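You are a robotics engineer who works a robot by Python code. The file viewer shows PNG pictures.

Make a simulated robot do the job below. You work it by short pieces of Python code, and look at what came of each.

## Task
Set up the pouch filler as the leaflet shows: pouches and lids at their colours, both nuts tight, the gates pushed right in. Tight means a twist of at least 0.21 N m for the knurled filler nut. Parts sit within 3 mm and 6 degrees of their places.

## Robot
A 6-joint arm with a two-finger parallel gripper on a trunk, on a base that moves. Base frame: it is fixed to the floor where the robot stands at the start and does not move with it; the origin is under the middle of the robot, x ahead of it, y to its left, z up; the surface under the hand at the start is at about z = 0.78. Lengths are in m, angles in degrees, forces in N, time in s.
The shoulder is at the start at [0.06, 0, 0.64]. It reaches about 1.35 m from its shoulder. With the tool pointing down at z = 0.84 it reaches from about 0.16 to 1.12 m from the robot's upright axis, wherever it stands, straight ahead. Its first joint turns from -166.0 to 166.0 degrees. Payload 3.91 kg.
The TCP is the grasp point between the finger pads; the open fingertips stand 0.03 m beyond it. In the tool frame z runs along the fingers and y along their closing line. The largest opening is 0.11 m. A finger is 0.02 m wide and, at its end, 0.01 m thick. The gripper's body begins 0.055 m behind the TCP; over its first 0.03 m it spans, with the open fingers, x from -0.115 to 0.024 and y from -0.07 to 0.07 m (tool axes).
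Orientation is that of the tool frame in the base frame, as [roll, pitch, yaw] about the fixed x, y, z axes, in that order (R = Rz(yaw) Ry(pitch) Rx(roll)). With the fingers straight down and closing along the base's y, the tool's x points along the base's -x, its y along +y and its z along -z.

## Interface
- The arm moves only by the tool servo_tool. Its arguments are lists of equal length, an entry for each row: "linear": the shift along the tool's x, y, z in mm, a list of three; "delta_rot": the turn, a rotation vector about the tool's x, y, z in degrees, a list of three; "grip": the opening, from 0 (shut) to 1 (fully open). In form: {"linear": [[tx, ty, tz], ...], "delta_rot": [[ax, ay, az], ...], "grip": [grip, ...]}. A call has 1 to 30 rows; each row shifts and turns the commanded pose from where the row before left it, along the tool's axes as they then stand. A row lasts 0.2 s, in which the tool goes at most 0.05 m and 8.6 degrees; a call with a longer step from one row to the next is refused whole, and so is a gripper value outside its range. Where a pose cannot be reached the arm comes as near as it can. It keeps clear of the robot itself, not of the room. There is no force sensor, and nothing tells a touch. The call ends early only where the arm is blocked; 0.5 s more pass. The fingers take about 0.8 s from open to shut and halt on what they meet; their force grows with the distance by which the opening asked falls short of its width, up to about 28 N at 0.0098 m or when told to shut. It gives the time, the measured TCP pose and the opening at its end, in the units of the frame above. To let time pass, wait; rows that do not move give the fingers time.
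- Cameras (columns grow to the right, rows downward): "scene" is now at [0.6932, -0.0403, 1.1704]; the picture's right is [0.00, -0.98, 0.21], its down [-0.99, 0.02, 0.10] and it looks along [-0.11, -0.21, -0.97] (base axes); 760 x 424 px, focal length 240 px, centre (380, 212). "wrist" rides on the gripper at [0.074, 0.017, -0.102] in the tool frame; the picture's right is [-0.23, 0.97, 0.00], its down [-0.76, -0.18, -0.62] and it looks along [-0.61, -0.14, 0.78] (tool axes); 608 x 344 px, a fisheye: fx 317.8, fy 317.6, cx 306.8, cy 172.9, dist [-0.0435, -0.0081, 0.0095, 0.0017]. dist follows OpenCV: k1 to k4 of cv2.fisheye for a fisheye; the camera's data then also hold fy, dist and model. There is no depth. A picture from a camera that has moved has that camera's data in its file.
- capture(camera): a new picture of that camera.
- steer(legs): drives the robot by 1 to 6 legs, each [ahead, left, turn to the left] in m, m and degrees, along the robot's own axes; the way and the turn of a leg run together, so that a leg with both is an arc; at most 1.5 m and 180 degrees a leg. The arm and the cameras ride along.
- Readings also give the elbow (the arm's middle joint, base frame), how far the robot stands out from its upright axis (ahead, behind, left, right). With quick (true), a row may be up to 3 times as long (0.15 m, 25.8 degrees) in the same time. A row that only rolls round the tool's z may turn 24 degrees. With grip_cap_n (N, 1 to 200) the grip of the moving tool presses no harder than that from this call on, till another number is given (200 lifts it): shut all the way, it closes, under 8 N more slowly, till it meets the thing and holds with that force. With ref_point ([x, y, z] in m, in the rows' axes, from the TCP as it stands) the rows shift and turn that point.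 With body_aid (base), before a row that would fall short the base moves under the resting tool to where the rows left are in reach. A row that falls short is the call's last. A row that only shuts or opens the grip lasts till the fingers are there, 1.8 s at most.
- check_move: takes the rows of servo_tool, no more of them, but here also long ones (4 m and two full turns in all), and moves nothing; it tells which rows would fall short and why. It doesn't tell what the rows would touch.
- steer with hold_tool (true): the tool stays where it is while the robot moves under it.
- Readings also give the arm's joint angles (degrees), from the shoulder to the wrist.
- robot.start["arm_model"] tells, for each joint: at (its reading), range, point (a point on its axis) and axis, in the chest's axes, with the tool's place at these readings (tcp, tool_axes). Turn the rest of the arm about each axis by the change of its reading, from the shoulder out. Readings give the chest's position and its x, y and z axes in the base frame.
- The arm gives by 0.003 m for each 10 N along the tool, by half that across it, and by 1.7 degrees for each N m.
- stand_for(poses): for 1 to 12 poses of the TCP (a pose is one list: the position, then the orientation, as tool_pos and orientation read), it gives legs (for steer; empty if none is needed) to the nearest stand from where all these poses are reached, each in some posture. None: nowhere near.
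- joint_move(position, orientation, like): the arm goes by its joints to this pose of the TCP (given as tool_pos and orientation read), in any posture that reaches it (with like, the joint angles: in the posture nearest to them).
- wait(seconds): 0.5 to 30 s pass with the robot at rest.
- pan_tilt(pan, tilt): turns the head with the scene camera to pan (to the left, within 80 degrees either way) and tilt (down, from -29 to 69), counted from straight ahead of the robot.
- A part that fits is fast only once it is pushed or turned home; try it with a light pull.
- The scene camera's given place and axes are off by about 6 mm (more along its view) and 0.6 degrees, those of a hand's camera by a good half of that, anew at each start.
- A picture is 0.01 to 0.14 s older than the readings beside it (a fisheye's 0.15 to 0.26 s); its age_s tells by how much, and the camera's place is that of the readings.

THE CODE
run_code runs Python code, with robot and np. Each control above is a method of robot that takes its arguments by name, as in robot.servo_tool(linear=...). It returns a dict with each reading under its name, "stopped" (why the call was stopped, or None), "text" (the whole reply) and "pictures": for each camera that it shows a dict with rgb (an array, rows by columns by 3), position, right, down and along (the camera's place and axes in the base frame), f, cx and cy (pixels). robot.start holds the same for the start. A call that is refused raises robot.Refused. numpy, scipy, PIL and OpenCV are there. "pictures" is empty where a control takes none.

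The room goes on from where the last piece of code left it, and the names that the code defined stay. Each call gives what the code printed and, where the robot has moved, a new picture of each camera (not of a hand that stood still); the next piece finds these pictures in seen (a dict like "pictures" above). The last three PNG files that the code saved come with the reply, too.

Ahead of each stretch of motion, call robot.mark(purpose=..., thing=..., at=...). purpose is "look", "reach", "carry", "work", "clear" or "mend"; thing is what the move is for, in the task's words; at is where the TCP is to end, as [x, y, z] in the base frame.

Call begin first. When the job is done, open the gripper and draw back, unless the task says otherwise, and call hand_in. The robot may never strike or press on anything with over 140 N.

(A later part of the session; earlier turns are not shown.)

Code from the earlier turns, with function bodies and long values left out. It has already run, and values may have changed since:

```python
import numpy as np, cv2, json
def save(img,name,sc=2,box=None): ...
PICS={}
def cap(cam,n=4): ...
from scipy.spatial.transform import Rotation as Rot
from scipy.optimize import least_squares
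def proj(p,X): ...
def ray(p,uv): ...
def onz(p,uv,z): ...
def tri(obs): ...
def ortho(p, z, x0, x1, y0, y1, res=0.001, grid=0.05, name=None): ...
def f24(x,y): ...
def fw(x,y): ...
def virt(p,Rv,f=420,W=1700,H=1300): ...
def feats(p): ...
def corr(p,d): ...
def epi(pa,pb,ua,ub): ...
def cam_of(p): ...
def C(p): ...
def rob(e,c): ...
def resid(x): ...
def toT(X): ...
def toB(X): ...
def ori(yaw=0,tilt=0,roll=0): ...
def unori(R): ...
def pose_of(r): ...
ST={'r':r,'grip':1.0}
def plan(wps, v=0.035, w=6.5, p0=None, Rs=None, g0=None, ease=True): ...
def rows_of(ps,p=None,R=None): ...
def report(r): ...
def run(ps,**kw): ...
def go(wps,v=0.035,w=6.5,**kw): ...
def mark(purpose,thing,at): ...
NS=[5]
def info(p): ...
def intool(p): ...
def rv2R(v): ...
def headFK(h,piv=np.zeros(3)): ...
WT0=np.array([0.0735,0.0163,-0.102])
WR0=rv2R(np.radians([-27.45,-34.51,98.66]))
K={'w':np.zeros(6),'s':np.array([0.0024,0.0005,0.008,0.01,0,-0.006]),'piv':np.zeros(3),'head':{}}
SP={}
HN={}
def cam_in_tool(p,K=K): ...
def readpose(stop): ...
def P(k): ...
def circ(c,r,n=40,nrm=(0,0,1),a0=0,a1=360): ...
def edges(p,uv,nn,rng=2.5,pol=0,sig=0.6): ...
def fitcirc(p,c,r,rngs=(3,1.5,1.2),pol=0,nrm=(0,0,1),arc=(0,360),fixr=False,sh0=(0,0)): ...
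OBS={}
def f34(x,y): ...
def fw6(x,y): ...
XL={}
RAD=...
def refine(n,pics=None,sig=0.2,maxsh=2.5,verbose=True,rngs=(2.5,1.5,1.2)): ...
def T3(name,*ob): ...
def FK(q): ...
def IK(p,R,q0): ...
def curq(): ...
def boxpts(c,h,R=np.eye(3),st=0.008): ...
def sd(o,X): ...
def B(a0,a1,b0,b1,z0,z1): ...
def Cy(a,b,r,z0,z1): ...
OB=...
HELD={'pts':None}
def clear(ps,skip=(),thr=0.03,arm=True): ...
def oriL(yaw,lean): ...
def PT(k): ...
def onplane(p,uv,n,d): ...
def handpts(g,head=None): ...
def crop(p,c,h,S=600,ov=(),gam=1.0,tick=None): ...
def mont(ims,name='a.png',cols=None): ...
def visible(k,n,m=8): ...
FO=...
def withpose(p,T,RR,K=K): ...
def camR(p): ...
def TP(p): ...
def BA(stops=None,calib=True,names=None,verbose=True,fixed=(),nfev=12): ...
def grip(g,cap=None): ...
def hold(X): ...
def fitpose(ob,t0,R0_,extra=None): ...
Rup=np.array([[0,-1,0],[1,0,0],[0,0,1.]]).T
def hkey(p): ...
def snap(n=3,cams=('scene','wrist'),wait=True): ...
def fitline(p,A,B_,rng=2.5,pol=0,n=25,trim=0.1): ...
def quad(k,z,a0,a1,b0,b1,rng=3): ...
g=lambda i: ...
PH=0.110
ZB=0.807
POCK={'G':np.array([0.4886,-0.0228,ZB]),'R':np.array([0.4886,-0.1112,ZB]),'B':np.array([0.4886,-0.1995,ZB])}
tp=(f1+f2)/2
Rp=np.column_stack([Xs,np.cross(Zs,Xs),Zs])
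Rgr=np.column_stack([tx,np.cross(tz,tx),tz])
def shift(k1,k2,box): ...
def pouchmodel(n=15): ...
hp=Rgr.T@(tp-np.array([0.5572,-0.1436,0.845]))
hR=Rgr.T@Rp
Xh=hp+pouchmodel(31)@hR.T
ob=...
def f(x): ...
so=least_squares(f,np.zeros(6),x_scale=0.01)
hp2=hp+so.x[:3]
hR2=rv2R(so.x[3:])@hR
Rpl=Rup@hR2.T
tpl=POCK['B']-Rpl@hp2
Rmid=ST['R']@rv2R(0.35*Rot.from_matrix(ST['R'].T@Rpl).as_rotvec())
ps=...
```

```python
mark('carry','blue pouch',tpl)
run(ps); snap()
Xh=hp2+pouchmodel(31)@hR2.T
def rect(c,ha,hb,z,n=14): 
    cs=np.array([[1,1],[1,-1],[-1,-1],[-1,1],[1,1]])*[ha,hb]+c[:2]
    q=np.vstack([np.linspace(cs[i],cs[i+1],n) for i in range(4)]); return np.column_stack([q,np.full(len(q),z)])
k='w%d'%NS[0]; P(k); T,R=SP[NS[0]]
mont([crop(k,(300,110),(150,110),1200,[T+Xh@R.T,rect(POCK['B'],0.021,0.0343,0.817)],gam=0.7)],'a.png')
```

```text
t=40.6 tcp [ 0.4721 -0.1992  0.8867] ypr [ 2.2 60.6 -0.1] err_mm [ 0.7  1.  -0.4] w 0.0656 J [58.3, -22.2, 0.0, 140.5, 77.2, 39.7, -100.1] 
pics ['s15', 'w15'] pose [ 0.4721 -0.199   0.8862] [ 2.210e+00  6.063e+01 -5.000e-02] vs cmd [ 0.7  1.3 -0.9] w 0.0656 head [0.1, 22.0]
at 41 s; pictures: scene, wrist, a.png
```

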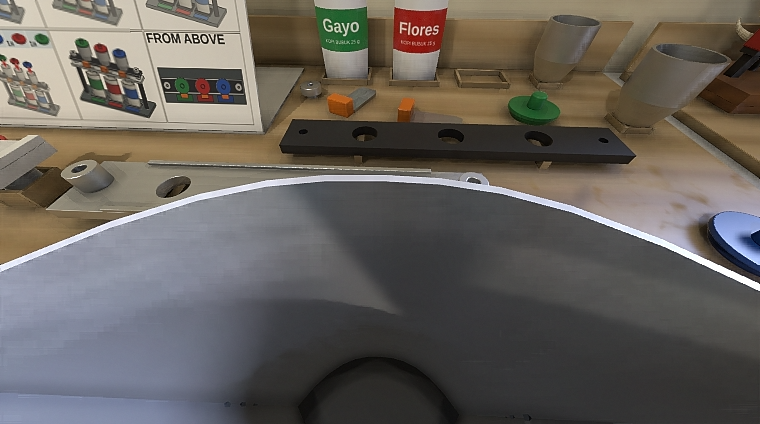

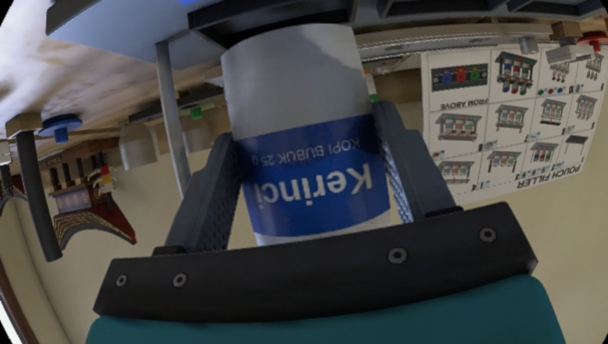

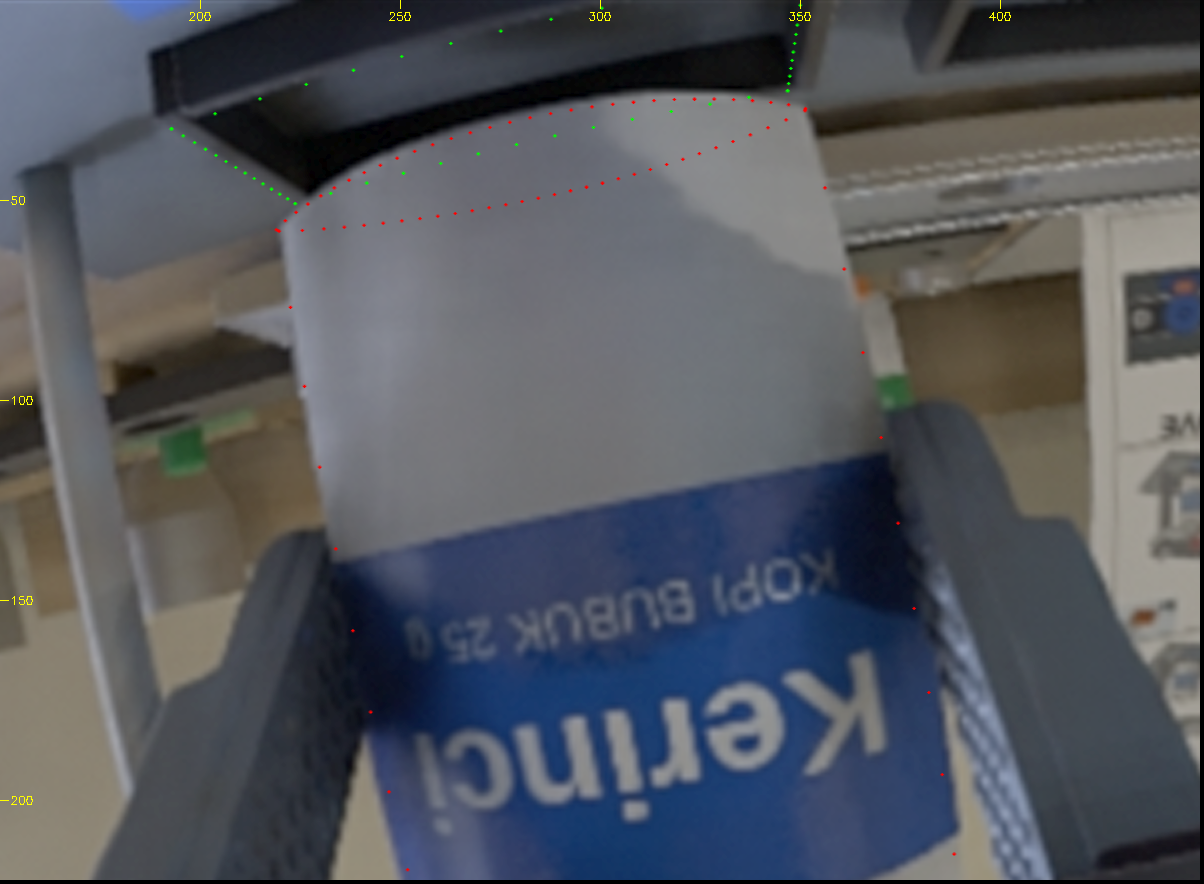

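```python
for n in ['plateL','plateR','plateh1','plateh2','plateh3','railL']: refine(n,['s15'],maxsh=6,rngs=(3,1.5,1.2))
E,byp=BA()
T,R=SP[15]; foot=T+R@hp2; print('foot',foot.round(4))
d=POCK['B']-foot; print(d)
p1=ST['p']+[d[0],d[1],-0.007]; p2=ST['p']+d+[0,0,0.0003]
go([(p1,None,0,0.007),(p2,None,0,0.005)]); snap(n=1)
```

```text
plateL s15 0.0,-0.3 r4.6 e0.10
plateR s15 -0.9,-0.4 r4.4 e0.12
plateh1 s15 0.0,-0.2 r13.1 e0.10
plateh2 s15 -0.2,-0.3 r13.2 e0.11
plateh3 s15 -0.6,-0.5 r13.2 e0.10
railL s15 0.5,-1.0 r4.7 e0.11
w [ 2.09 -3.85 -3.36] [ 0.08 -0.1   0.07] sd [0.3 0.4 0.6] s [ 0.82 -1.17 16.55] [ 0.56 -0.   -0.33] sd [0.8 0.5 0.5] piv [-0.4  0.5 -0.5] f [ 9.7  1.5 29.8] in [ 0.12 -0.38  0.17  0.6   0.04  0.05]
{'s10': 0.08, 's11': 0.12, 's12': 0.08, 's15': 0.09, 's8': 0.04, 's9': 0.06, 'w11': 0.18, 'w12': 0.14, 'w8': 0.33}
stop 11 vs read [ 0.6 -0.  -0.4] [ 0.   -0.01  0.02] vs cmd [-0.   0.7  1.7] [-0.04  0.23  0.24]
stop 12 vs read [0.4 0.1 0.2] [-0.    0.01 -0.02] vs cmd [-0.7 -0.3 -0.3] [0.18 0.1  0.02]
stop 15 vs read [-0.5  0.   0.1] [-0.02 -0.01  0.  ] vs cmd [ 0.3  1.3 -0.8] [-0.03  0.1  -0.01]
foot [ 0.4887 -0.1983  0.8262]
[-0.00014491 -0.00123018 -0.01916829]
t=42.4 tcp [ 0.4699 -0.1999  0.8718] ypr [ 3.7 61.2 -1.5] err_mm [-1.4  1.6  3.6] w 0.0662 J [58.6, -21.4, 0.0, 141.9, 80.6, 39.5, -104.9] 
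pics ['s16', 'w16'] pose [ 0.4704 -0.1993  0.8721] [ 3.57 61.21 -1.41] vs cmd [-0.9  2.2  3.9] w 0.0662 head [0.1, 22.0]
at 43 s; pictures: scene, wrist
```

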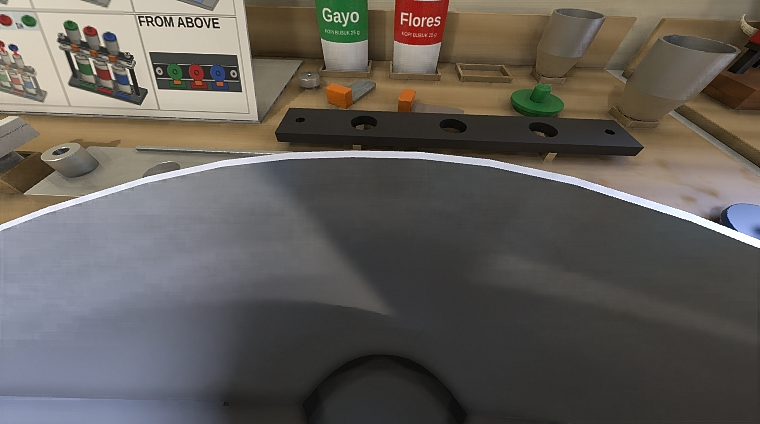

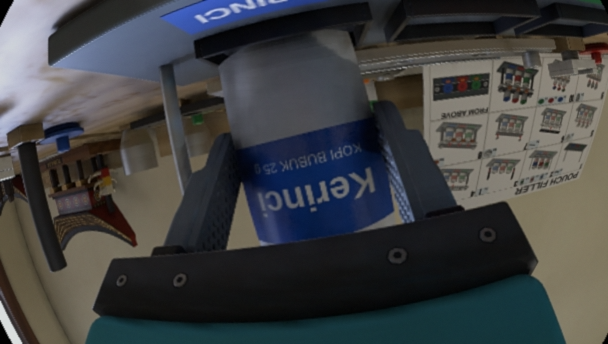

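```python
mont([crop('w16',(290,50),(115,50),1500,gam=0.55),crop('w15',(290,50),(115,50),1500,gam=0.55)],'b.png',1)
```

```text
at 43 s; pictures: b.png
```

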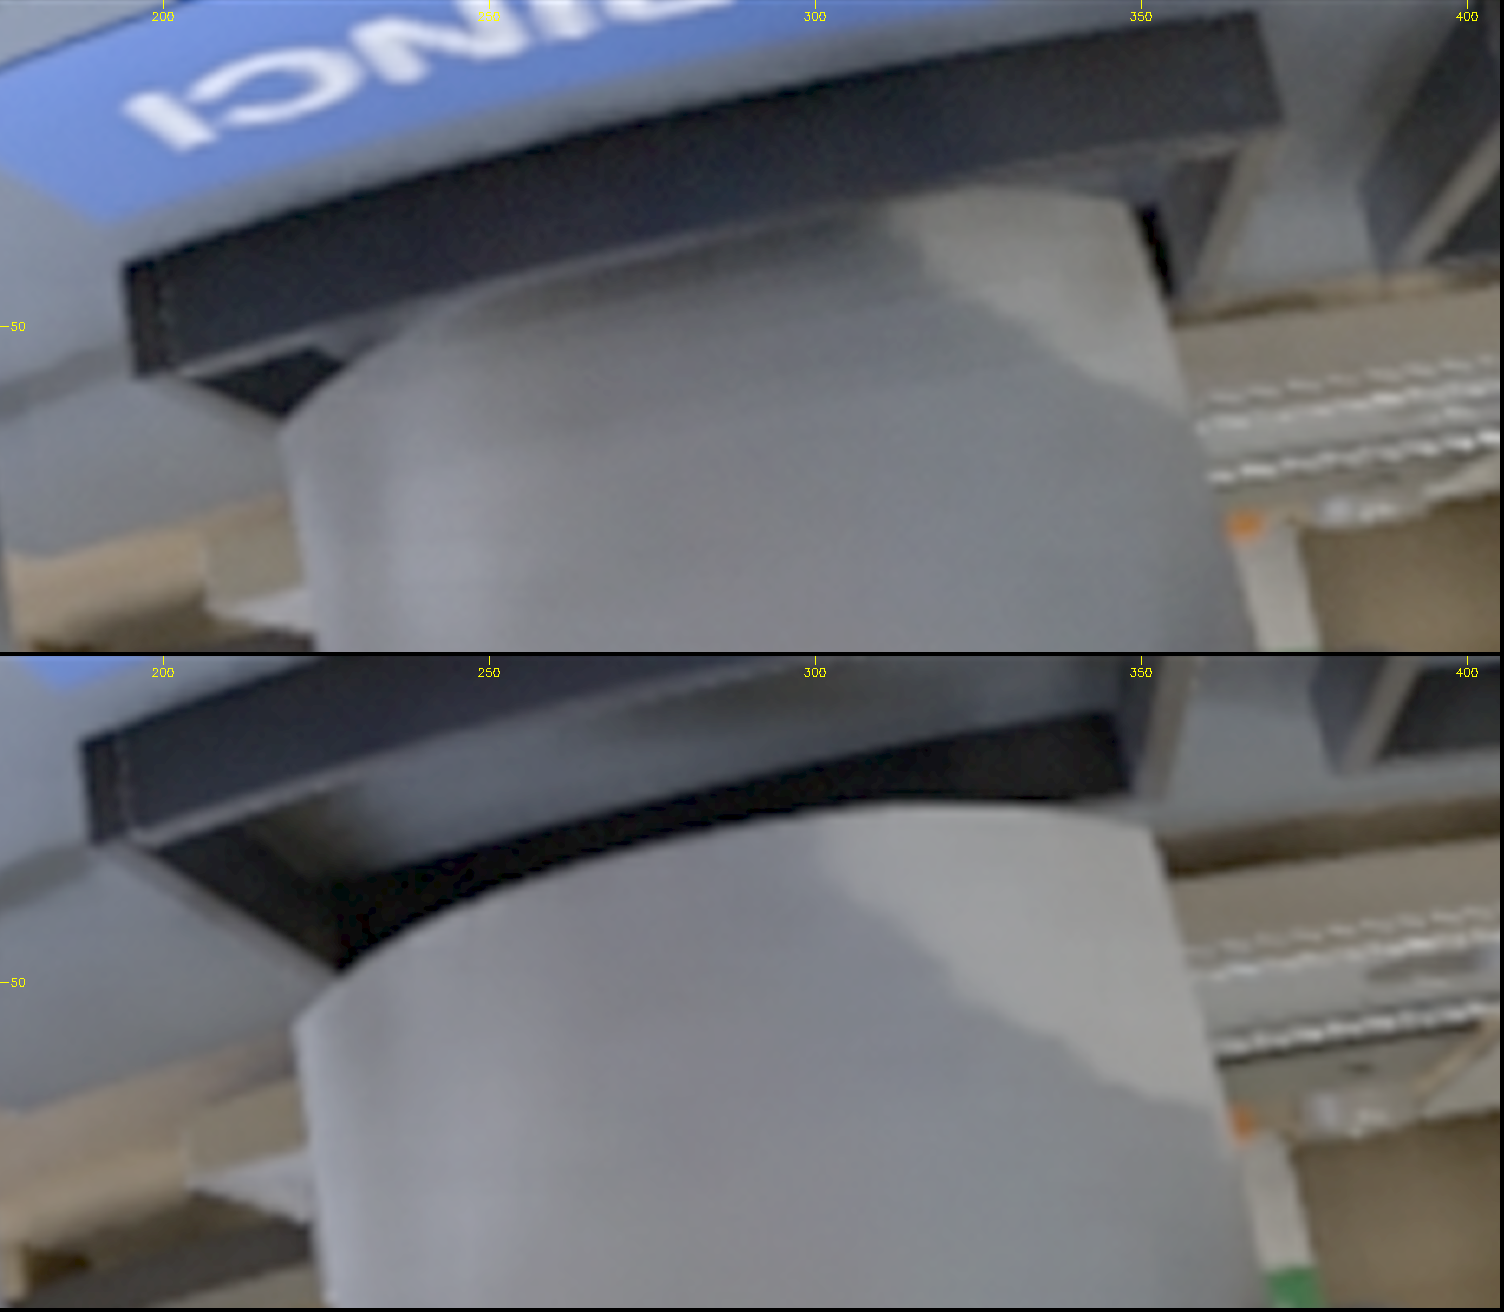

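```python
mark('mend','blue pouch',ST['p']+[0,0.002,0.008])
go([(ST['p']+[0,0.0003,0.006],None,0,0.006),(ST['p']+[0,0.002,0.008],None,0,0.004)]); ks=snap()
k=ks[1]
mont([crop(k,(290,50),(115,50),1500,[rect(POCK['B'],0.021,0.0343,0.817)],gam=0.55,tick=10)],'b.png',1)
```

```text
t=43.9 tcp [ 0.4702 -0.1997  0.8764] ypr [ 2.2 60.6 -0. ] err_mm [-1.1 -0.2  0.2] w 0.0662 J [58.4, -21.7, 0.0, 141.3, 78.6, 39.5, -102.0] 
pics ['s17', 'w17'] pose [ 0.4706 -0.1995  0.8761] [ 2.190e+00  6.063e+01 -1.000e-02] vs cmd [-0.7 -0.  -0.1] w 0.0662 head [0.1, 22.0]
at 44 s; pictures: scene, wrist, b.png
```

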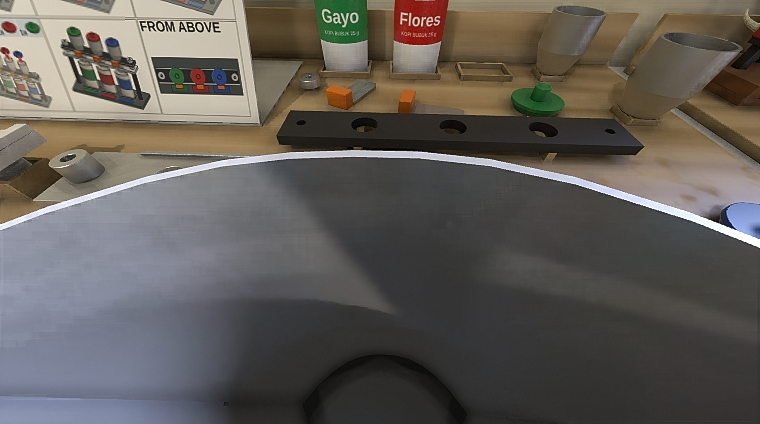

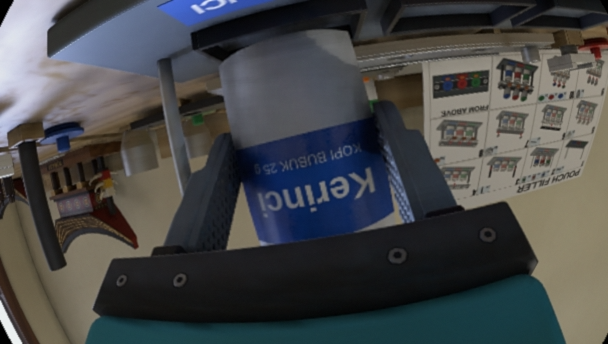

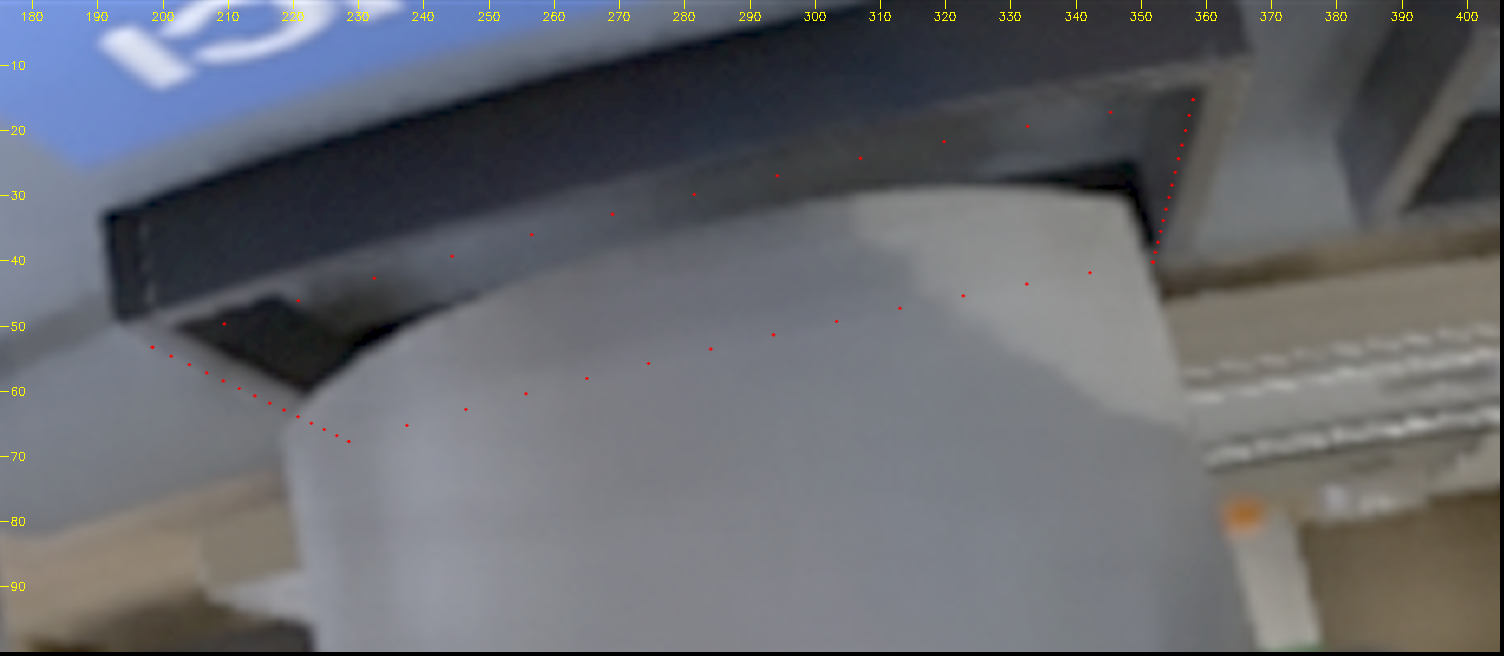

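```python
mark('carry','blue pouch',ST['p']+[0,0.002,-0.01])
p0=ST['p'].copy()
go([(p0+[0.0005,0.0021,0],None,0,0.003),(p0+[0.0005,0.0021,-0.0097],None,0,0.004)],ease=False) if 0 else run(plan([(p0+[0.0005,0.0021,0],None,0,0.0015),(p0+[0.0005,0.0021,-0.0097],None,0,0.003)],ease=False))
ks=snap(n=2)
mont([crop(ks[1],(290,60),(115,50),1200,gam=0.55,tick=10)],'b.png',1)
```

```text
t=46.0 tcp [ 0.4726 -0.1988  0.8669] ypr [ 2.2 60.6 -0. ] err_mm [ 0.8 -1.4  0.4] w 0.0662 J [58.0, -21.3, 0.0, 142.2, 80.3, 38.9, -104.0] 
pics ['s18', 'w18'] pose [ 0.4723 -0.1974  0.8662] [ 2.250e+00  6.061e+01 -6.000e-02] vs cmd [ 0.5 -0.  -0.4] w 0.0662 head [0.1, 22.0]
at 47 s; pictures: scene, wrist, b.png
```

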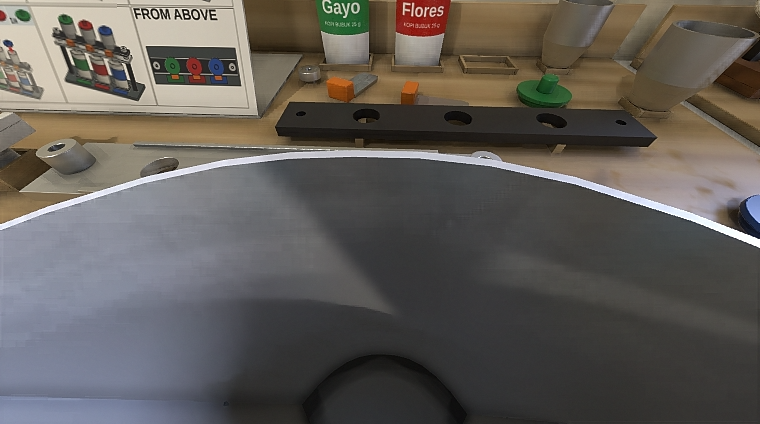

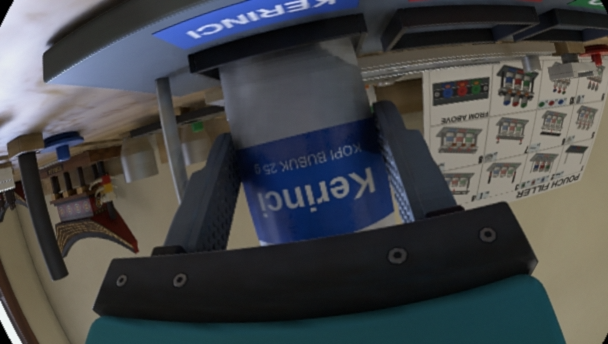

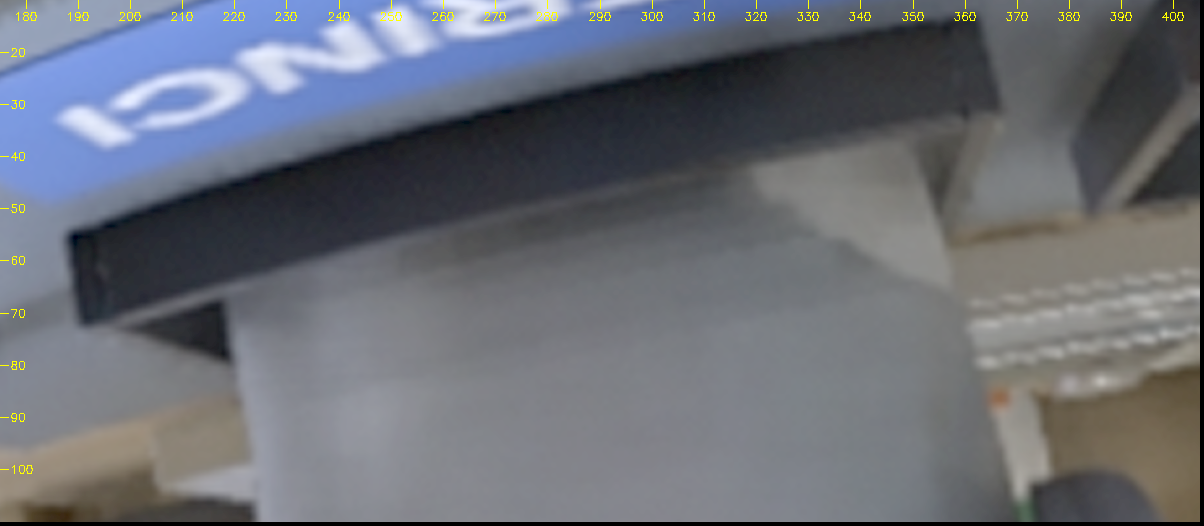

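```python
HELD['pts']=None
OB['pB']=B(0.470,0.507,-0.2325,-0.166,ZB,0.917)
p0=ST['p'].copy(); R0p=ST['R']
R35=ori(3,35)
ps=plan([(p0+[-0.03,0,0.022],R0p,0.71,0.02),(p0+[-0.035,0.02,0.09],ori(2,50),0.71),(np.array([0.56,-0.16,1.02]),R35,0.72),(np.array([0.79,-0.23,0.975]),R35,0.72),(np.array([0.862,-0.2355,0.935]),R35,0.72,0.025)],g0=0.71)
ST['grip_']=ST['grip']; ST['grip']=0.71; clear(ps); ST['grip']=ST['grip_']
```

```text
rows 21 endq [ 35.  15.  91.  19.  44. -34.] fing-pB -2@3; fing-pR 6@20; fing-rodR 15@0; fing-pG 19@20
at 47 s; pictures: none, as the robot has not moved
```

```python
mark('clear','blue pouch',p0+[-0.02,0,0.09])
grip(0.71)
ps=plan([(p0+[-0.015,0,0.03],R0p,0.71,0.02),(p0+[-0.015,0,0.095],ori(2,52),0.71)],ease=True); clear(ps)
ps2=plan([(np.array([0.53,-0.185,1.01]),ori(2,42),0.72),(np.array([0.79,-0.23,0.985]),R35,0.72),(np.array([0.862,-0.2355,0.94]),R35,0.72,0.025)],p0=ps[-1][0],Rs=ps[-1][1]); clear(ps+ps2)
run(ps); snap(n=2,cams=('scene',),wait=False)
mark('reach','red pouch',[0.885,-0.235,0.882])
run(ps2); snap()
save(PICS['s19']['rgb'],'a.png',1)
```

```text
t=47.1 tcp [ 0.4726 -0.1987  0.8667] ypr [ 2.3 60.6 -0. ] err_mm [ 0.8 -1.3  0.2] w 0.078 J [58.0, -21.3, 0.0, 142.2, 80.2, 38.9, -103.9] 
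rows 6 endq [ 57. -26. 132.  52.  45. -73.] fing-pB 3@0; fing-rodR 15@0; head-rodR 30@0
rows 22 endq [ 35.  14.  90.  19.  44. -34.] fing-pB 3@0; fing-pR 7@21; fing-rodR 14@7; fing-pG 20@21; head-rodR 30@0
t=48.8 tcp [ 0.4565 -0.1951  0.9613] ypr [ 2.  51.9 -0.2] err_mm [-0.2  2.3 -0.2] w 0.078 J [57.6, -26.0, 0.0, 131.8, 51.5, 44.9, -73.0] 
pics ['s19'] pose [ 0.4562 -0.1953  0.9614] [ 2.06 51.92 -0.21] vs cmd [-0.6  2.1 -0.2] w 0.078 head [0.1, 22.0]
t=53.2 tcp [ 0.863  -0.2338  0.9413] ypr [ 2.9 35.  -0. ] err_mm [1.  1.7 1.3] w 0.078 J [35.4, 13.8, 0.0, 90.6, 19.0, 44.3, -33.3] 
pics ['s20', 'w20'] pose [ 0.8619 -0.2334  0.9414] [ 2.84e+00  3.49e+01 -3.00e-02] vs cmd [-0.1  2.1  1.4] w 0.078 head [0.1, 22.0]
at 54 s; pictures: scene, wrist, a.png
```

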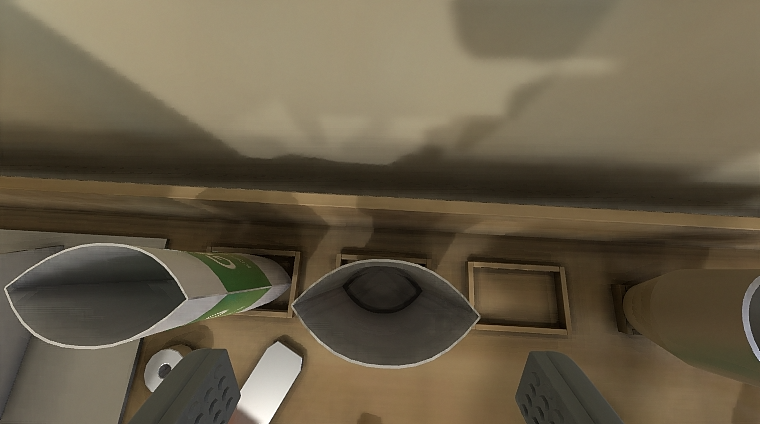

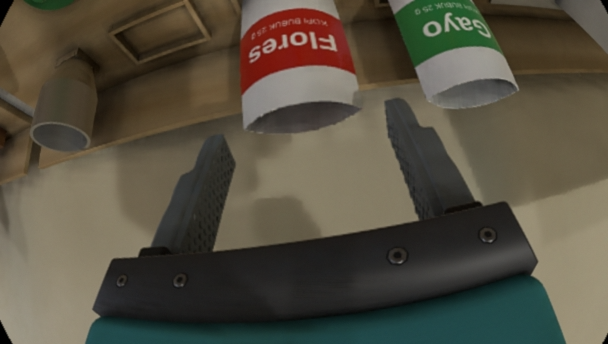

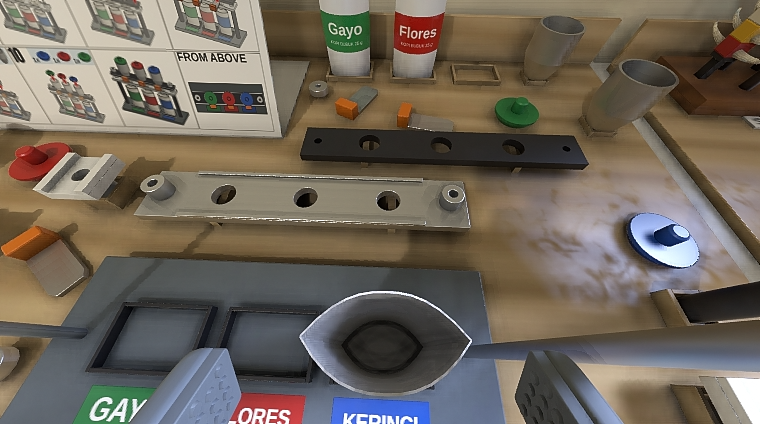

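```python
for n in ['plateL','plateR','plateh1','plateh2','plateh3','railL','railR','railh1','railh2','railh3']: refine(n,['s19'],maxsh=6,rngs=(3,1.5,1.2),verbose=False)
E,byp=BA()
mont([crop('s20',(297,305),(12,12),300),crop('s20',(476,316),(12,12),300),crop('w20',(247,127),(12,12),300),crop('w20',(359,108),(12,12),300),crop('s20',(12,290),(12,12),300),crop('s20',(184,298),(12,12),300),crop('w20',(430,99),(12,12),300),crop('w20',(517,90),(12,12),300),crop('s19',(303,338),(12,12),300),crop('s19',(468,342),(12,12),300)],'a.png',5)
```

```text
w [ 2.08 -3.82 -3.38] [ 0.08 -0.09  0.08] sd [0.3 0.4 0.6] s [ 0.79 -1.13 16.55] [ 0.56 -0.01 -0.33] sd [0.8 0.5 0.5] piv [-0.4  0.4 -0.5] f [ 9.7  1.5 29.8] in [ 0.13 -0.36  0.16  0.6   0.03  0.05]
{'s10': 0.08, 's11': 0.12, 's12': 0.08, 's15': 0.09, 's19': 0.07, 's9': 0.06, 'w11': 0.18, 'w12': 0.14}
stop 12 vs read [0.5 0.1 0.2] [-0.    0.01 -0.02] vs cmd [-0.7 -0.2 -0.3] [0.18 0.1  0.02]
stop 15 vs read [-0.4  0.   0.1] [-0.02 -0.01  0.  ] vs cmd [ 0.3  1.3 -0.8] [-0.04  0.1  -0.01]
stop 19 vs read [-0.2 -0.2  0.1] [ 0.01 -0.    0.  ] vs cmd [-0.8  1.9 -0.1] [-0.12  0.07 -0.09]
at 54 s; pictures: a.png
```

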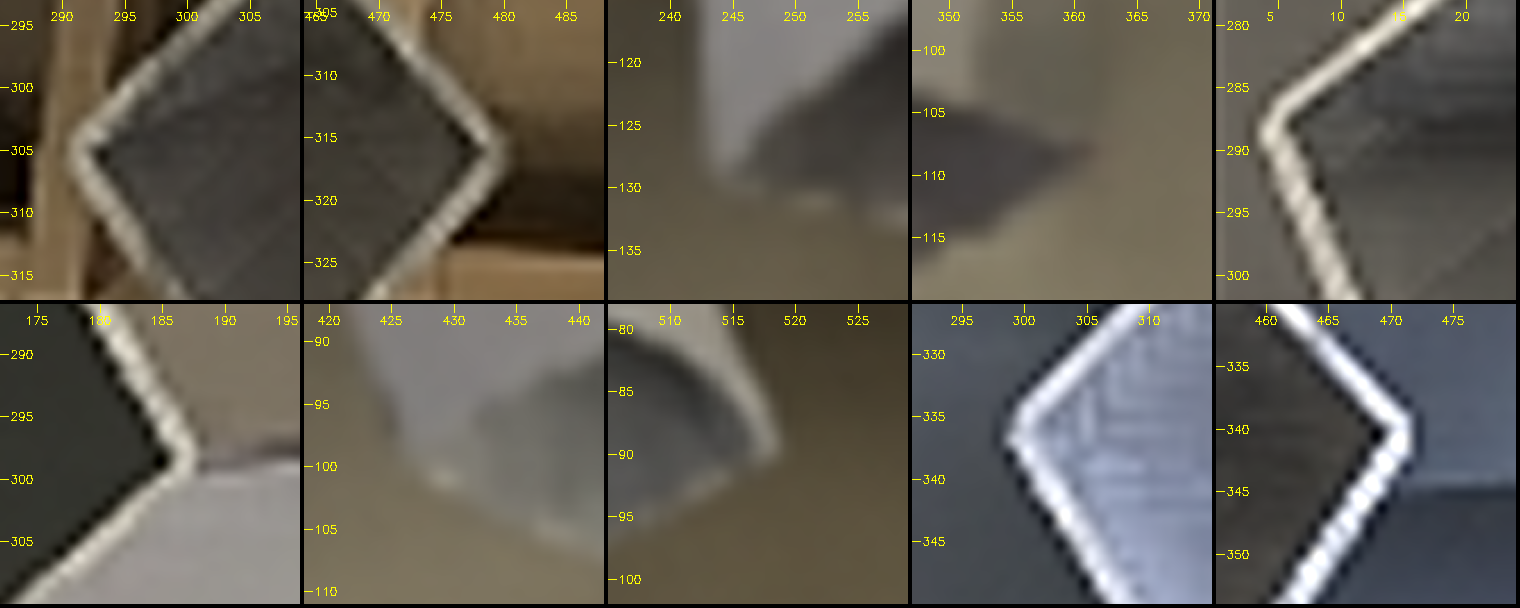

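```python
for i in [7,8,9,10,12,13,15,16,17,18,20]:
    s_,w_=PICS['s%d'%i],PICS['w%d'%i]; Rt=camR(w_)@WR0.T
    t,R=headFK((0,22)); print(i,np.degrees(Rot.from_matrix(R.T@Rt.T@camR(s_)).as_rotvec()).round(2),np.degrees(Rot.from_matrix(R.T@s_['tool'][1].T@camR(s_)).as_rotvec()).round(2),s_['head'],unori(s_['tool'][1]).round())
mont([crop(k,(525,375),(35,35),300) for k in ('s12','s19','s20')]+[crop(k,(225,150),(25,25),300) for k in ('w12','w20')],'a.png')
rl=T3('red L',('s20',(290.7,305.3)),('w20',(362,108))); rr=T3('red R',('s20',(480.2,316.5)),('w20',(243.3,128.8)))
gl=T3('green L',('s20',(3.6,288.3)),('w20',(518.8,89.5))); gr=T3('green R',('s20',(187.6,298.8)),('w20',(426,98.5)))
print('blue',onz(P('s19'),np.array([[298.8,336.5],[471.5,340.5]]),0.917).round(4))
```

```text
7 [-0.12  0.17 -0.08] [-0.05  0.15 -0.09] [-0.1, 22.1] [ 0. -0. -0.]
8 [-0.08  0.12 -0.05] [-0.13  0.01 -0.05] [-0.1, 22.1] [ 90. -10.   0.]
9 [-0.09  0.07 -0.05] [-0.2   0.08  0.03] [-0.1, 22.1] [ 90. -10.   0.]
10 [-0.09  0.11 -0.02] [-0.17  0.04  0.05] [-0.1, 22.1] [ 90. -10.   0.]
12 [-0.01 -0.08 -0.2 ] [-0.01 -0.2   0.04] [0.1, 22.0] [105. -29.  -6.]
13 [ 0.07 -0.04 -0.11] [0.02 0.06 0.04] [0.1, 22.0] [106. -29.  -3.]
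15 [ 0.01  0.01 -0.1 ] [ 0.04 -0.03  0.01] [0.1, 22.0] [ 2. 61. -0.]
16 [ 0.06 -0.01 -0.03] [ 0.04 -0.01  0.01] [0.1, 22.0] [ 4. 61. -1.]
17 [ 0.   -0.02 -0.13] [0.05 0.06 0.05] [0.1, 22.0] [ 2. 61. -0.]
18 [ 0.05 -0.04 -0.04] [0.05 0.06 0.05] [0.1, 22.0] [ 2. 61. -0.]
20 [ 0.15 -0.07 -0.13] [ 0.07 -0.02  0.02] [0.1, 22.0] [ 3. 35. -0.]
red L [ 0.8937 -0.201   0.9009] 0.4
red R [ 0.8938 -0.2689  0.9007] 2.1
green L [ 0.8938 -0.0957  0.9012] 0.3
green R [ 0.8938 -0.1632  0.9006] 0.0
blue [[ 0.4895 -0.1639  0.917 ]
 [ 0.4907 -0.2324  0.917 ]]
at 54 s; pictures: a.png
```

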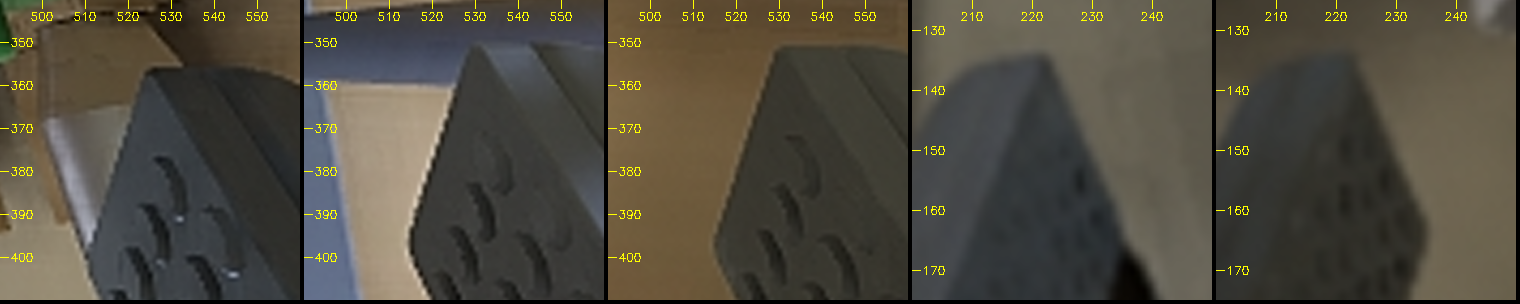

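```python
print({k:np.round(v,2).tolist() for k,v in K['head'].items()}, HN.get(('h22b',)), HN.get(('h22a',)))
print([(n,k) for n in OBS for k in OBS[n] if k in('s12',)])
for n in ['railh2','plateL','plateh1','plateh2','plateh3']:
    for k in ['s12','s13']:
        f=fitcirc(P(k),XL[n],RAD[n],pol=1,rngs=(5,2,1.2))
        if f: print(k,n,proj(P(k),XL[n]).round(),f['sh'].round(1),round(f['rms'],2))
# motion of the head relative to the held pouch between 14 and 15
a,b=[cv2.cvtColor(PICS[k]['rgb'],cv2.COLOR_RGB2GRAY) for k in ('s14','s15')]
mont([crop('s14',(380,385),(180,40),1500,gam=0.5),crop('s15',(380,385),(180,40),1500,gam=0.5)],'a.png',1)
```

```text
{('s0',): [-0.02, -0.03], ('s1',): [0.0, 0.0], ('s2',): [-0.03, 0.06], ('s3',): [-0.0, 0.03], ('s4',): [0.08, -0.01], ('s5',): [0.04, 0.06], ('s6',): [0.0, 0.1], ('h22a',): [0.03, -0.08], ('s11',): [0.03, -0.12], ('h22b',): [-0.1, -0.02]} [ 0.1 22. ] [-0.1 22.1]
[('railh2', 's12'), ('plateL', 's12')]
s12 railh2 [568. 188.] [-0.  0.] 0.2
s13 railh2 [598. 207.] [-3.   1.5] 0.16
s12 plateL [705. 217.] [-0.1  0.1] 0.08
s13 plateL [750. 240.] [-3.3  1.2] 0.08
s12 plateh1 [578. 278.] [0.  0.1] 0.06
s12 plateh2 [491. 320.] [0.3 0. ] 0.08
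s12 plateh3 [443. 343.] [0.  0.1] 0.12
at 54 s; pictures: a.png
```

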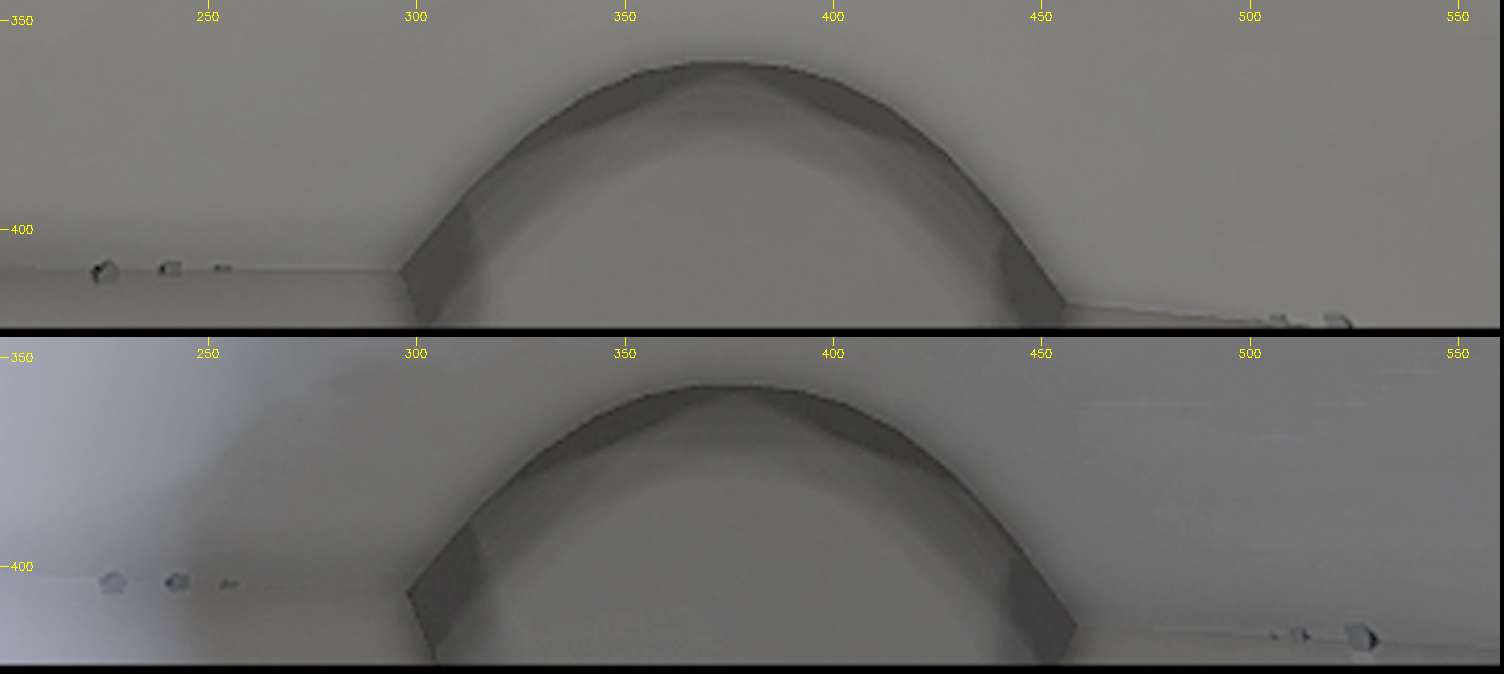

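```python
def cam_in_tool(p,K=K):
    if cam_of(p)=='wrist': t,R=WT0,WR0; d=K['w']
    else:
        hk=hkey(p); HN.setdefault(hk,np.array(p['head'],float))
        t,R=headFK(HN[hk]+K['head'].get(hk,np.zeros(2)),K['piv']); d=K['s']; t=t+p.get('dt',0)
    return t+R@d[:3],R@rv2R(d[3:])
def fingerfit(k,sides=(1,-1),verbose=False):
    p=PT(k); hx,dl,zf=K['f']; w=PICS[k]['w']; out={}
    for sy in sides:
        y=sy*(w/2+dl); c1=np.array([-hx,y,zf]); c2=np.array([hx,y,zf])
        segs=[(c1,c1+[0,sy*0.005,0]),(c1,c2),(c2,c2-[0,0,0.005])]; U=[];N=[]
        for A,B_ in segs:
            t=np.linspace(0.15,0.85,14)[:,None]; uv=proj(p,A+(B_-A)*t); d=uv[-1]-uv[0]; U.append(uv); N.append(np.tile(np.array([d[1],-d[0]])/np.linalg.norm(d),(14,1)))
        U=np.vstack(U);N=np.vstack(N); img=cv2.GaussianBlur(p['rgb'].astype(np.float32),(0,0),0.7)
        gx=cv2.Sobel(img,cv2.CV_32F,1,0); gy=cv2.Sobel(img,cv2.CV_32F,0,1); best=(0,None)
        for du in np.arange(-9,9.1,1):
            for dv in np.arange(-9,9.1,1):
                q=np.round(U+[du,dv]).astype(int); q[:,1]=np.clip(q[:,1],0,423)
                sc=np.minimum(np.linalg.norm(gx[q[:,1],q[:,0]]*N[:,:1]+gy[q[:,1],q[:,0]]*N[:,1:],axis=1),150).sum()
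                if sc>best[0]: best=(sc,np.array([du,dv]))
        sh=best[1].astype(float)
        for rng in (1.5,1.0):
            off,st=edges(p,U+sh,N,rng); w0=(st>1.5)*1.; ww=w0
            for it in range(5):
                x=np.linalg.lstsq(N*ww[:,None],off*ww,rcond=None)[0]; e=off-N@x; ww=w0/np.sqrt(1+(e/0.4)**2)
            sh+=x
        out[sy]=(proj(p,(c1+c2)/2)+sh,(c1+c2)/2,sh,np.median(abs(e)))
    if verbose: print(k,{s_:(o[2].round(1).tolist(),round(o[3],2)) for s_,o in out.items()})
    return out
for k,w in dict(s7=0.1097,s8=0.0604,s9=0.0361,s10=0.0001).items(): PICS[k]['w']=w
for k in ['s7','s8','s12','s19','s20']: fingerfit(k,verbose=True)
```

```text
s7 {1: ([0.4, -1.1], np.float64(0.1)), -1: ([4.7, -1.1], np.float64(0.15))}
s8 {1: ([3.8, 2.7], np.float64(0.33)), -1: ([-0.9, 4.2], np.float64(0.14))}
s12 {1: ([2.8, 3.0], np.float64(0.16)), -1: ([-1.6, 3.3], np.float64(0.18))}
s19 {1: ([4.8, -2.6], np.float64(0.1)), -1: ([2.6, -1.9], np.float64(0.21))}
s20 {1: ([4.0, -2.0], np.float64(0.11)), -1: ([3.2, -1.6], np.float64(0.07))}
at 54 s; pictures: none, as the robot has not moved
```

```python
FO=[f for f in FO if f[0][0]=='w']+[('w20',(222.7,133.7),1,-1,0.078),('w20',(235.3,163),-1,-1,0.078)]
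FM=[]
def addfm(k):
    for sy,o in fingerfit(k).items():
        if o[3]<0.3: FM.append((k,o[0],sy,PICS[k]['w']))
for k in ['s7','s8','s12','s19','s20']: addfm(k)
for k,p in PICS.items():
    if k[0]=='s':
        i=int(k[1:]); p['grp']='A' if i<=7 else 'B1' if i<=11 else 'B2' if i<=14 else 'C'
K['dt']={}
def cam_in_tool(p,K=K):
    if cam_of(p)=='wrist': t,R=WT0,WR0; d=K['w']
    else:
        hk=hkey(p); HN.setdefault(hk,np.array(p['head'],float))
        t,R=headFK(HN[hk]+K['head'].get(hk,np.zeros(2)),K['piv']); d=K['s']; t=t+K['dt'].get(p.get('grp'),p.get('dt',0))
    return t+R@d[:3],R@rv2R(d[3:])
def BA(stops=None,calib=True,names=None,verbose=True,fixed=(),nfev=12):
    names=[n for n in (names or OBS) if len(OBS[n])>=2 or n in fixed]
    pics=sorted({k for n in names for k in OBS[n]})
    for k in pics: P(k)
    if stops is None: stops=sorted({PICS[k]['stop'] for k in pics})
    RP={s_:readpose(s_) for s_ in stops}
    hks=sorted({hkey(PICS[k]) for k in pics if k[0]=='s'}) if calib else []
    gps=sorted({PICS[k]['grp'] for k in pics+[f[0] for f in FM] if 'grp' in PICS[k]}) if calib else []
    free=[n for n in names if n not in fixed]
    for n in free:
        if n not in XL: XL[n]=tri([(P(k),o[0]) for k,o in OBS[n].items()])[0]
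    x0=[]
    if calib: x0+=[K['w'],K['s'],K['piv'],K['f'],K['in']]+[K['head'].get(h,np.zeros(2))*0.01 for h in hks]+[K['dt'].get(g,np.zeros(3)) for g in gps]
    nc=sum(len(x) for x in x0)
    x0+=[np.concatenate([SP[s_][0]-RP[s_][0],Rot.from_matrix(SP[s_][1]@RP[s_][1].T).as_rotvec()]) for s_ in stops]+[XL[n] for n in free]
    x0=np.concatenate(x0); ns=len(stops); nl=len(free)
    byp={k:[n for n in names if k in OBS[n]] for k in pics}
    UV={k:np.array([OBS[n][k][0] for n in byp[k]]) for k in pics}; SG={k:np.array([OBS[n][k][1] for n in byp[k]])[:,None] for k in pics}
    si={s_:i for i,s_ in enumerate(stops)}; li={n:i for i,n in enumerate(free)}
    rs=np.array([si.get(PICS[k]['stop'],-1) for k in pics for n in byp[k] for _ in (0,1)]); rl=np.array([li.get(n,-1) for k in pics for n in byp[k] for _ in (0,1)])
    def unpack(x):
        i=0; KK=K; pri=[]
        if calib:
            KK={'w':x[:6],'s':x[6:12],'piv':x[12:15],'f':x[15:18],'in':x[18:24],'head':dict(K['head']),'dt':dict(K['dt'])}; i=24
            pri+=[x[:3]/0.003,x[3:6]/0.006,x[6:9]/[0.005,0.005,0.015],x[9:12]/0.01,x[12:15]/0.0015,(x[15:18]-[0.0097,0.0003,0.030])/[0.0007,0.0007,0.0005],x[18:24]/[0.004,0.004,0.001,0.006,0.006,0.001]]
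            for h in hks: KK['head'][h]=x[i:i+2]*100; pri.append(x[i:i+2]*100/0.07); i+=2
            for g in gps: KK['dt'][g]=x[i:i+3]; pri.append(x[i:i+3]/0.001); i+=3
            for k,uv,sx,sy,w in FO:
                pri.append(rob((proj(withpose(PICS[k],np.zeros(3),np.eye(3),KK),np.array([sx*KK['f'][0],sy*(w/2+KK['f'][1]),KK['f'][2]]))-uv)/0.8,2))
            for k,uv,sy,w in FM:
                pri.append(rob((proj(withpose(PICS[k],np.zeros(3),np.eye(3),KK),np.array([0,sy*(w/2+KK['f'][1]),KK['f'][2]]))-uv)/0.5,2))
        S=dict(SP)
        for s_ in stops:
            S[s_]=(RP[s_][0]+x[i:i+3],rv2R(x[i+3:i+6])@RP[s_][1]); i+=6
        X=dict(XL)
        for n in free: X[n]=x[i:i+3]; i+=3
        return KK,S,X,pri
    sw=np.tile([1/0.0006]*3+[1/0.001]*3,ns)
    def f(x,raw=False):
        KK,S,X,pri=unpack(x); out=[]; E={}
        for k in pics:
            e=proj(withpose(PICS[k],*S[PICS[k]['stop']],KK),np.array([X[n] for n in byp[k]]))-UV[k]; E[k]=e
            out.append(rob(e/SG[k],2.5).ravel())
        return E if raw else np.concatenate(out+[x[nc:nc+6*ns]*sw]+pri)
    def jac(x):
        f0=f(x); J=np.zeros((len(f0),len(x))); h=1e-6; m=len(rs); ar=np.arange(m)
        for i in range(nc): d=x.copy(); d[i]+=h; J[:,i]=(f(d)-f0)/h
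        for j in range(6):
            d=x.copy(); d[nc+j:nc+6*ns:6]+=h; g=((f(d)-f0)/h)[:m]; J[ar[rs>=0],nc+6*rs[rs>=0]+j]=g[rs>=0]
        J[m+np.arange(6*ns),nc+np.arange(6*ns)]=sw
        for j in range(3 if nl else 0):
            d=x.copy(); d[nc+6*ns+j::3]+=h; g=((f(d)-f0)/h)[:m]; J[ar[rl>=0],nc+6*ns+3*rl[rl>=0]+j]=g[rl>=0]
        return J
    so=least_squares(f,x0,jac=jac,x_scale=0.001,max_nfev=nfev*3)
    KK,S,X,_=unpack(so.x); K.update(KK); SP.update(S); XL.update(X); E=f(so.x,True)
    if verbose:
        if calib: print('cost',round(so.cost,1),'w',(K['w'][:3]*1000).round(2),np.degrees(K['w'][3:]).round(2),'s',(K['s'][:3]*1000).round(2),np.degrees(K['s'][3:]).round(2),'piv',(K['piv']*1000).round(1),'f',(K['f']*1000).round(1),'in',(K['in']*100).round(2),'dt',{g:(K['dt'][g]*1000).round(1).tolist() for g in gps[-5:]})
        print({k:round(float(np.sqrt((e**2).mean())),2) for k,e in E.items() if PICS[k]['stop'] in stops[-4:]})
        for s_ in stops[-2:]:
            c=[p['cmd'] for p in PICS.values() if p['stop']==s_ and 'cmd' in p]
            print('stop',s_,'vs read',((SP[s_][0]-RP[s_][0])*1000).round(1),np.degrees(Rot.from_matrix(SP[s_][1]@RP[s_][1].T).as_rotvec()).round(2),*(['vs cmd',((SP[s_][0]-c[0][0])*1000).round(1),np.degrees(Rot.from_matrix(SP[s_][1]@c[0][1].T).as_rotvec()).round(2)] if c else []))
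    return E,byp
for n in ['plateh1','plateh2','plateh3']: refine(n,['s12'],verbose=False)
for n in ['railL','railR','railh1','railh2','railh3','plateL','plateR','plateh1','plateh2','plateh3','spoutA','spoutC','spacerR','nut2']: refine(n,['w7'],verbose=False)
for n in OBS:
    for k in ('w6','w8'):
        if k in OBS[n] and n in RAD: OBS[n][k]=(OBS[n][k][0],0.8)
E,byp=BA(); print({k:round(float(np.sqrt((e**2).mean())),2) for k,e in E.items()})
for k in ['s7','s8','s12','s19','s20']: fingerfit(k,verbose=True)
rl=T3('red L',('s20',(290.7,305.3)),('w20',(362,108))); rr=T3('red R',('s20',(480.2,316.5)),('w20',(243.3,128.8)))
gl=T3('green L',('s20',(3.6,288.3)),('w20',(518.8,89.5))); gr=T3('green R',('s20',(187.6,298.8)),('w20',(426,98.5)))
print('blue',onz(P('s19'),np.array([[298.8,336.5],[471.5,340.5]]),0.917).round(4))
```

```text
cost 35.0 w [ 1.88 -3.2  -2.24] [ 0.2  -0.05  0.06] s [ 0.81 -0.85 16.73] [ 0.63 -0.04 -0.33] piv [-0.3  0.9 -0.1] f [ 9.5  0.9 29.7] in [-0.24  0.11  0.07  0.32  0.09 -0.07] dt {'A': [1.3, 0.4, 0.4], 'B1': [-1.2, -0.0, 0.2], 'B2': [-1.1, -0.4, -0.3], 'C': [0.9, 0.4, -0.4]}
{'s10': 0.08, 's11': 0.08, 's12': 0.07, 's15': 0.08, 's19': 0.07, 'w11': 0.09, 'w12': 0.09}
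stop 15 vs read [-0.3 -0.2  0.1] [-0.02 -0.   -0.02] vs cmd [ 0.4  1.  -0.8] [-0.03  0.11 -0.03]
stop 19 vs read [-0.1 -0.4 -0. ] [-0.    0.01 -0.01] vs cmd [-0.7  1.7 -0.2] [-0.13  0.08 -0.11]
{'s0': 0.1, 's10': 0.08, 's11': 0.08, 's12': 0.07, 's15': 0.08, 's19': 0.07, 's2': 0.23, 's3': 0.16, 's4': 0.23, 's5': 0.04, 's6': 0.19, 's7': 0.12, 's8': 0.04, 's9': 0.04, 'w1': 0.27, 'w11': 0.09, 'w12': 0.09, 'w6': 0.21, 'w7': 0.12, 'w8': 0.41}
s7 {1: ([0.2, -0.0], np.float64(0.12)), -1: ([0.0, -0.1], np.float64(0.14))}
s8 {1: ([1.6, -1.6], np.float64(0.57)), -1: ([-0.2, -0.7], np.float64(0.13))}
s12 {1: ([0.6, -0.5], np.float64(0.07)), -1: ([-0.3, -0.6], np.float64(0.14))}
s19 {1: ([0.6, -0.5], np.float64(0.24)), -1: ([-0.3, -0.1], np.float64(0.15))}
s20 {1: ([-0.2, 0.1], np.float64(0.1)), -1: ([0.3, 0.1], np.float64(0.14))}
red L [ 0.893  -0.201   0.9018] 0.6
red R [ 0.893  -0.2679  0.9013] 0.6
green L [ 0.893  -0.0968  0.902 ] 0.5
green R [ 0.8931 -0.1637  0.9015] 0.7
blue [[ 0.4888 -0.1635  0.917 ]
 [ 0.4901 -0.2314  0.917 ]]
at 54 s; pictures: none, as the robot has not moved
```

```python
def rezero(stop=None):
    stop=stop or NS[0]
    if stop not in SP: SP[stop]=readpose(stop)
    d=SP[stop][0]-ST['p']; ST['p']=SP[stop][0].copy(); return d
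P('s20'); print(rezero())
R35=ori(0,35); tz=R35[:,2]
cR=np.array([0.893,-0.2345,0.9016]); tg=cR-[0,0,0.03]-tz*0.012
ps=plan([(tg+[-0.005,0,0.035],R35,0.72,0.02),(tg,R35,0.72,0.015)]); clear(ps)
run(ps); r=grip(0,20); gp=pose_of(r)[0]
OB.pop('pR')
mark('carry','red pouch',POCK['R']+tg-cR+[0,0,PH])
go([(tg+[0,0,0.025],R35,0,0.012),(tg+[-0.03,0,0.055],R35,0,0.02)]); snap()
```

```text
[-5.80474872e-05  2.09535426e-03  1.38564723e-03]
rows 6 endq [ 34.  18.  92.  18.  38. -30.] fing-pR 5@0; fing-pG 13@3; fing-backboard 24@5; body-pR 27@5; body-pG 30@5
t=55.9 tcp [ 0.8866 -0.2379  0.8803] ypr [ 0.2 35.3  0.1] err_mm [ 0.5 -3.4 -1.1] w 0.078 J [34.6, 17.1, 0.0, 92.6, 18.8, 38.0, -31.4] 
t=57.2 tcp [ 0.886  -0.236   0.8811] ypr [ 0.1 35.1  0.3] err_mm [-0.1 -1.5 -0.3] w 0.0663 J [34.6, 17.1, 0.0, 92.5, 18.8, 38.2, -31.4] 
t=58.9 tcp [ 0.8562 -0.236   0.9359] ypr [ 0.1 35.1  0.2] err_mm [ 0.1 -1.5 -0.5] w 0.0663 J [35.3, 13.3, 0.0, 91.9, 17.7, 42.7, -30.2] 
pics ['s21', 'w21'] pose [ 0.8563 -0.2354  0.9362] [ 0.05 35.08  0.23] vs cmd [ 0.2 -0.9 -0.3] w 0.0663 head [0.1, 22.0]
at 59 s; pictures: scene, wrist
```

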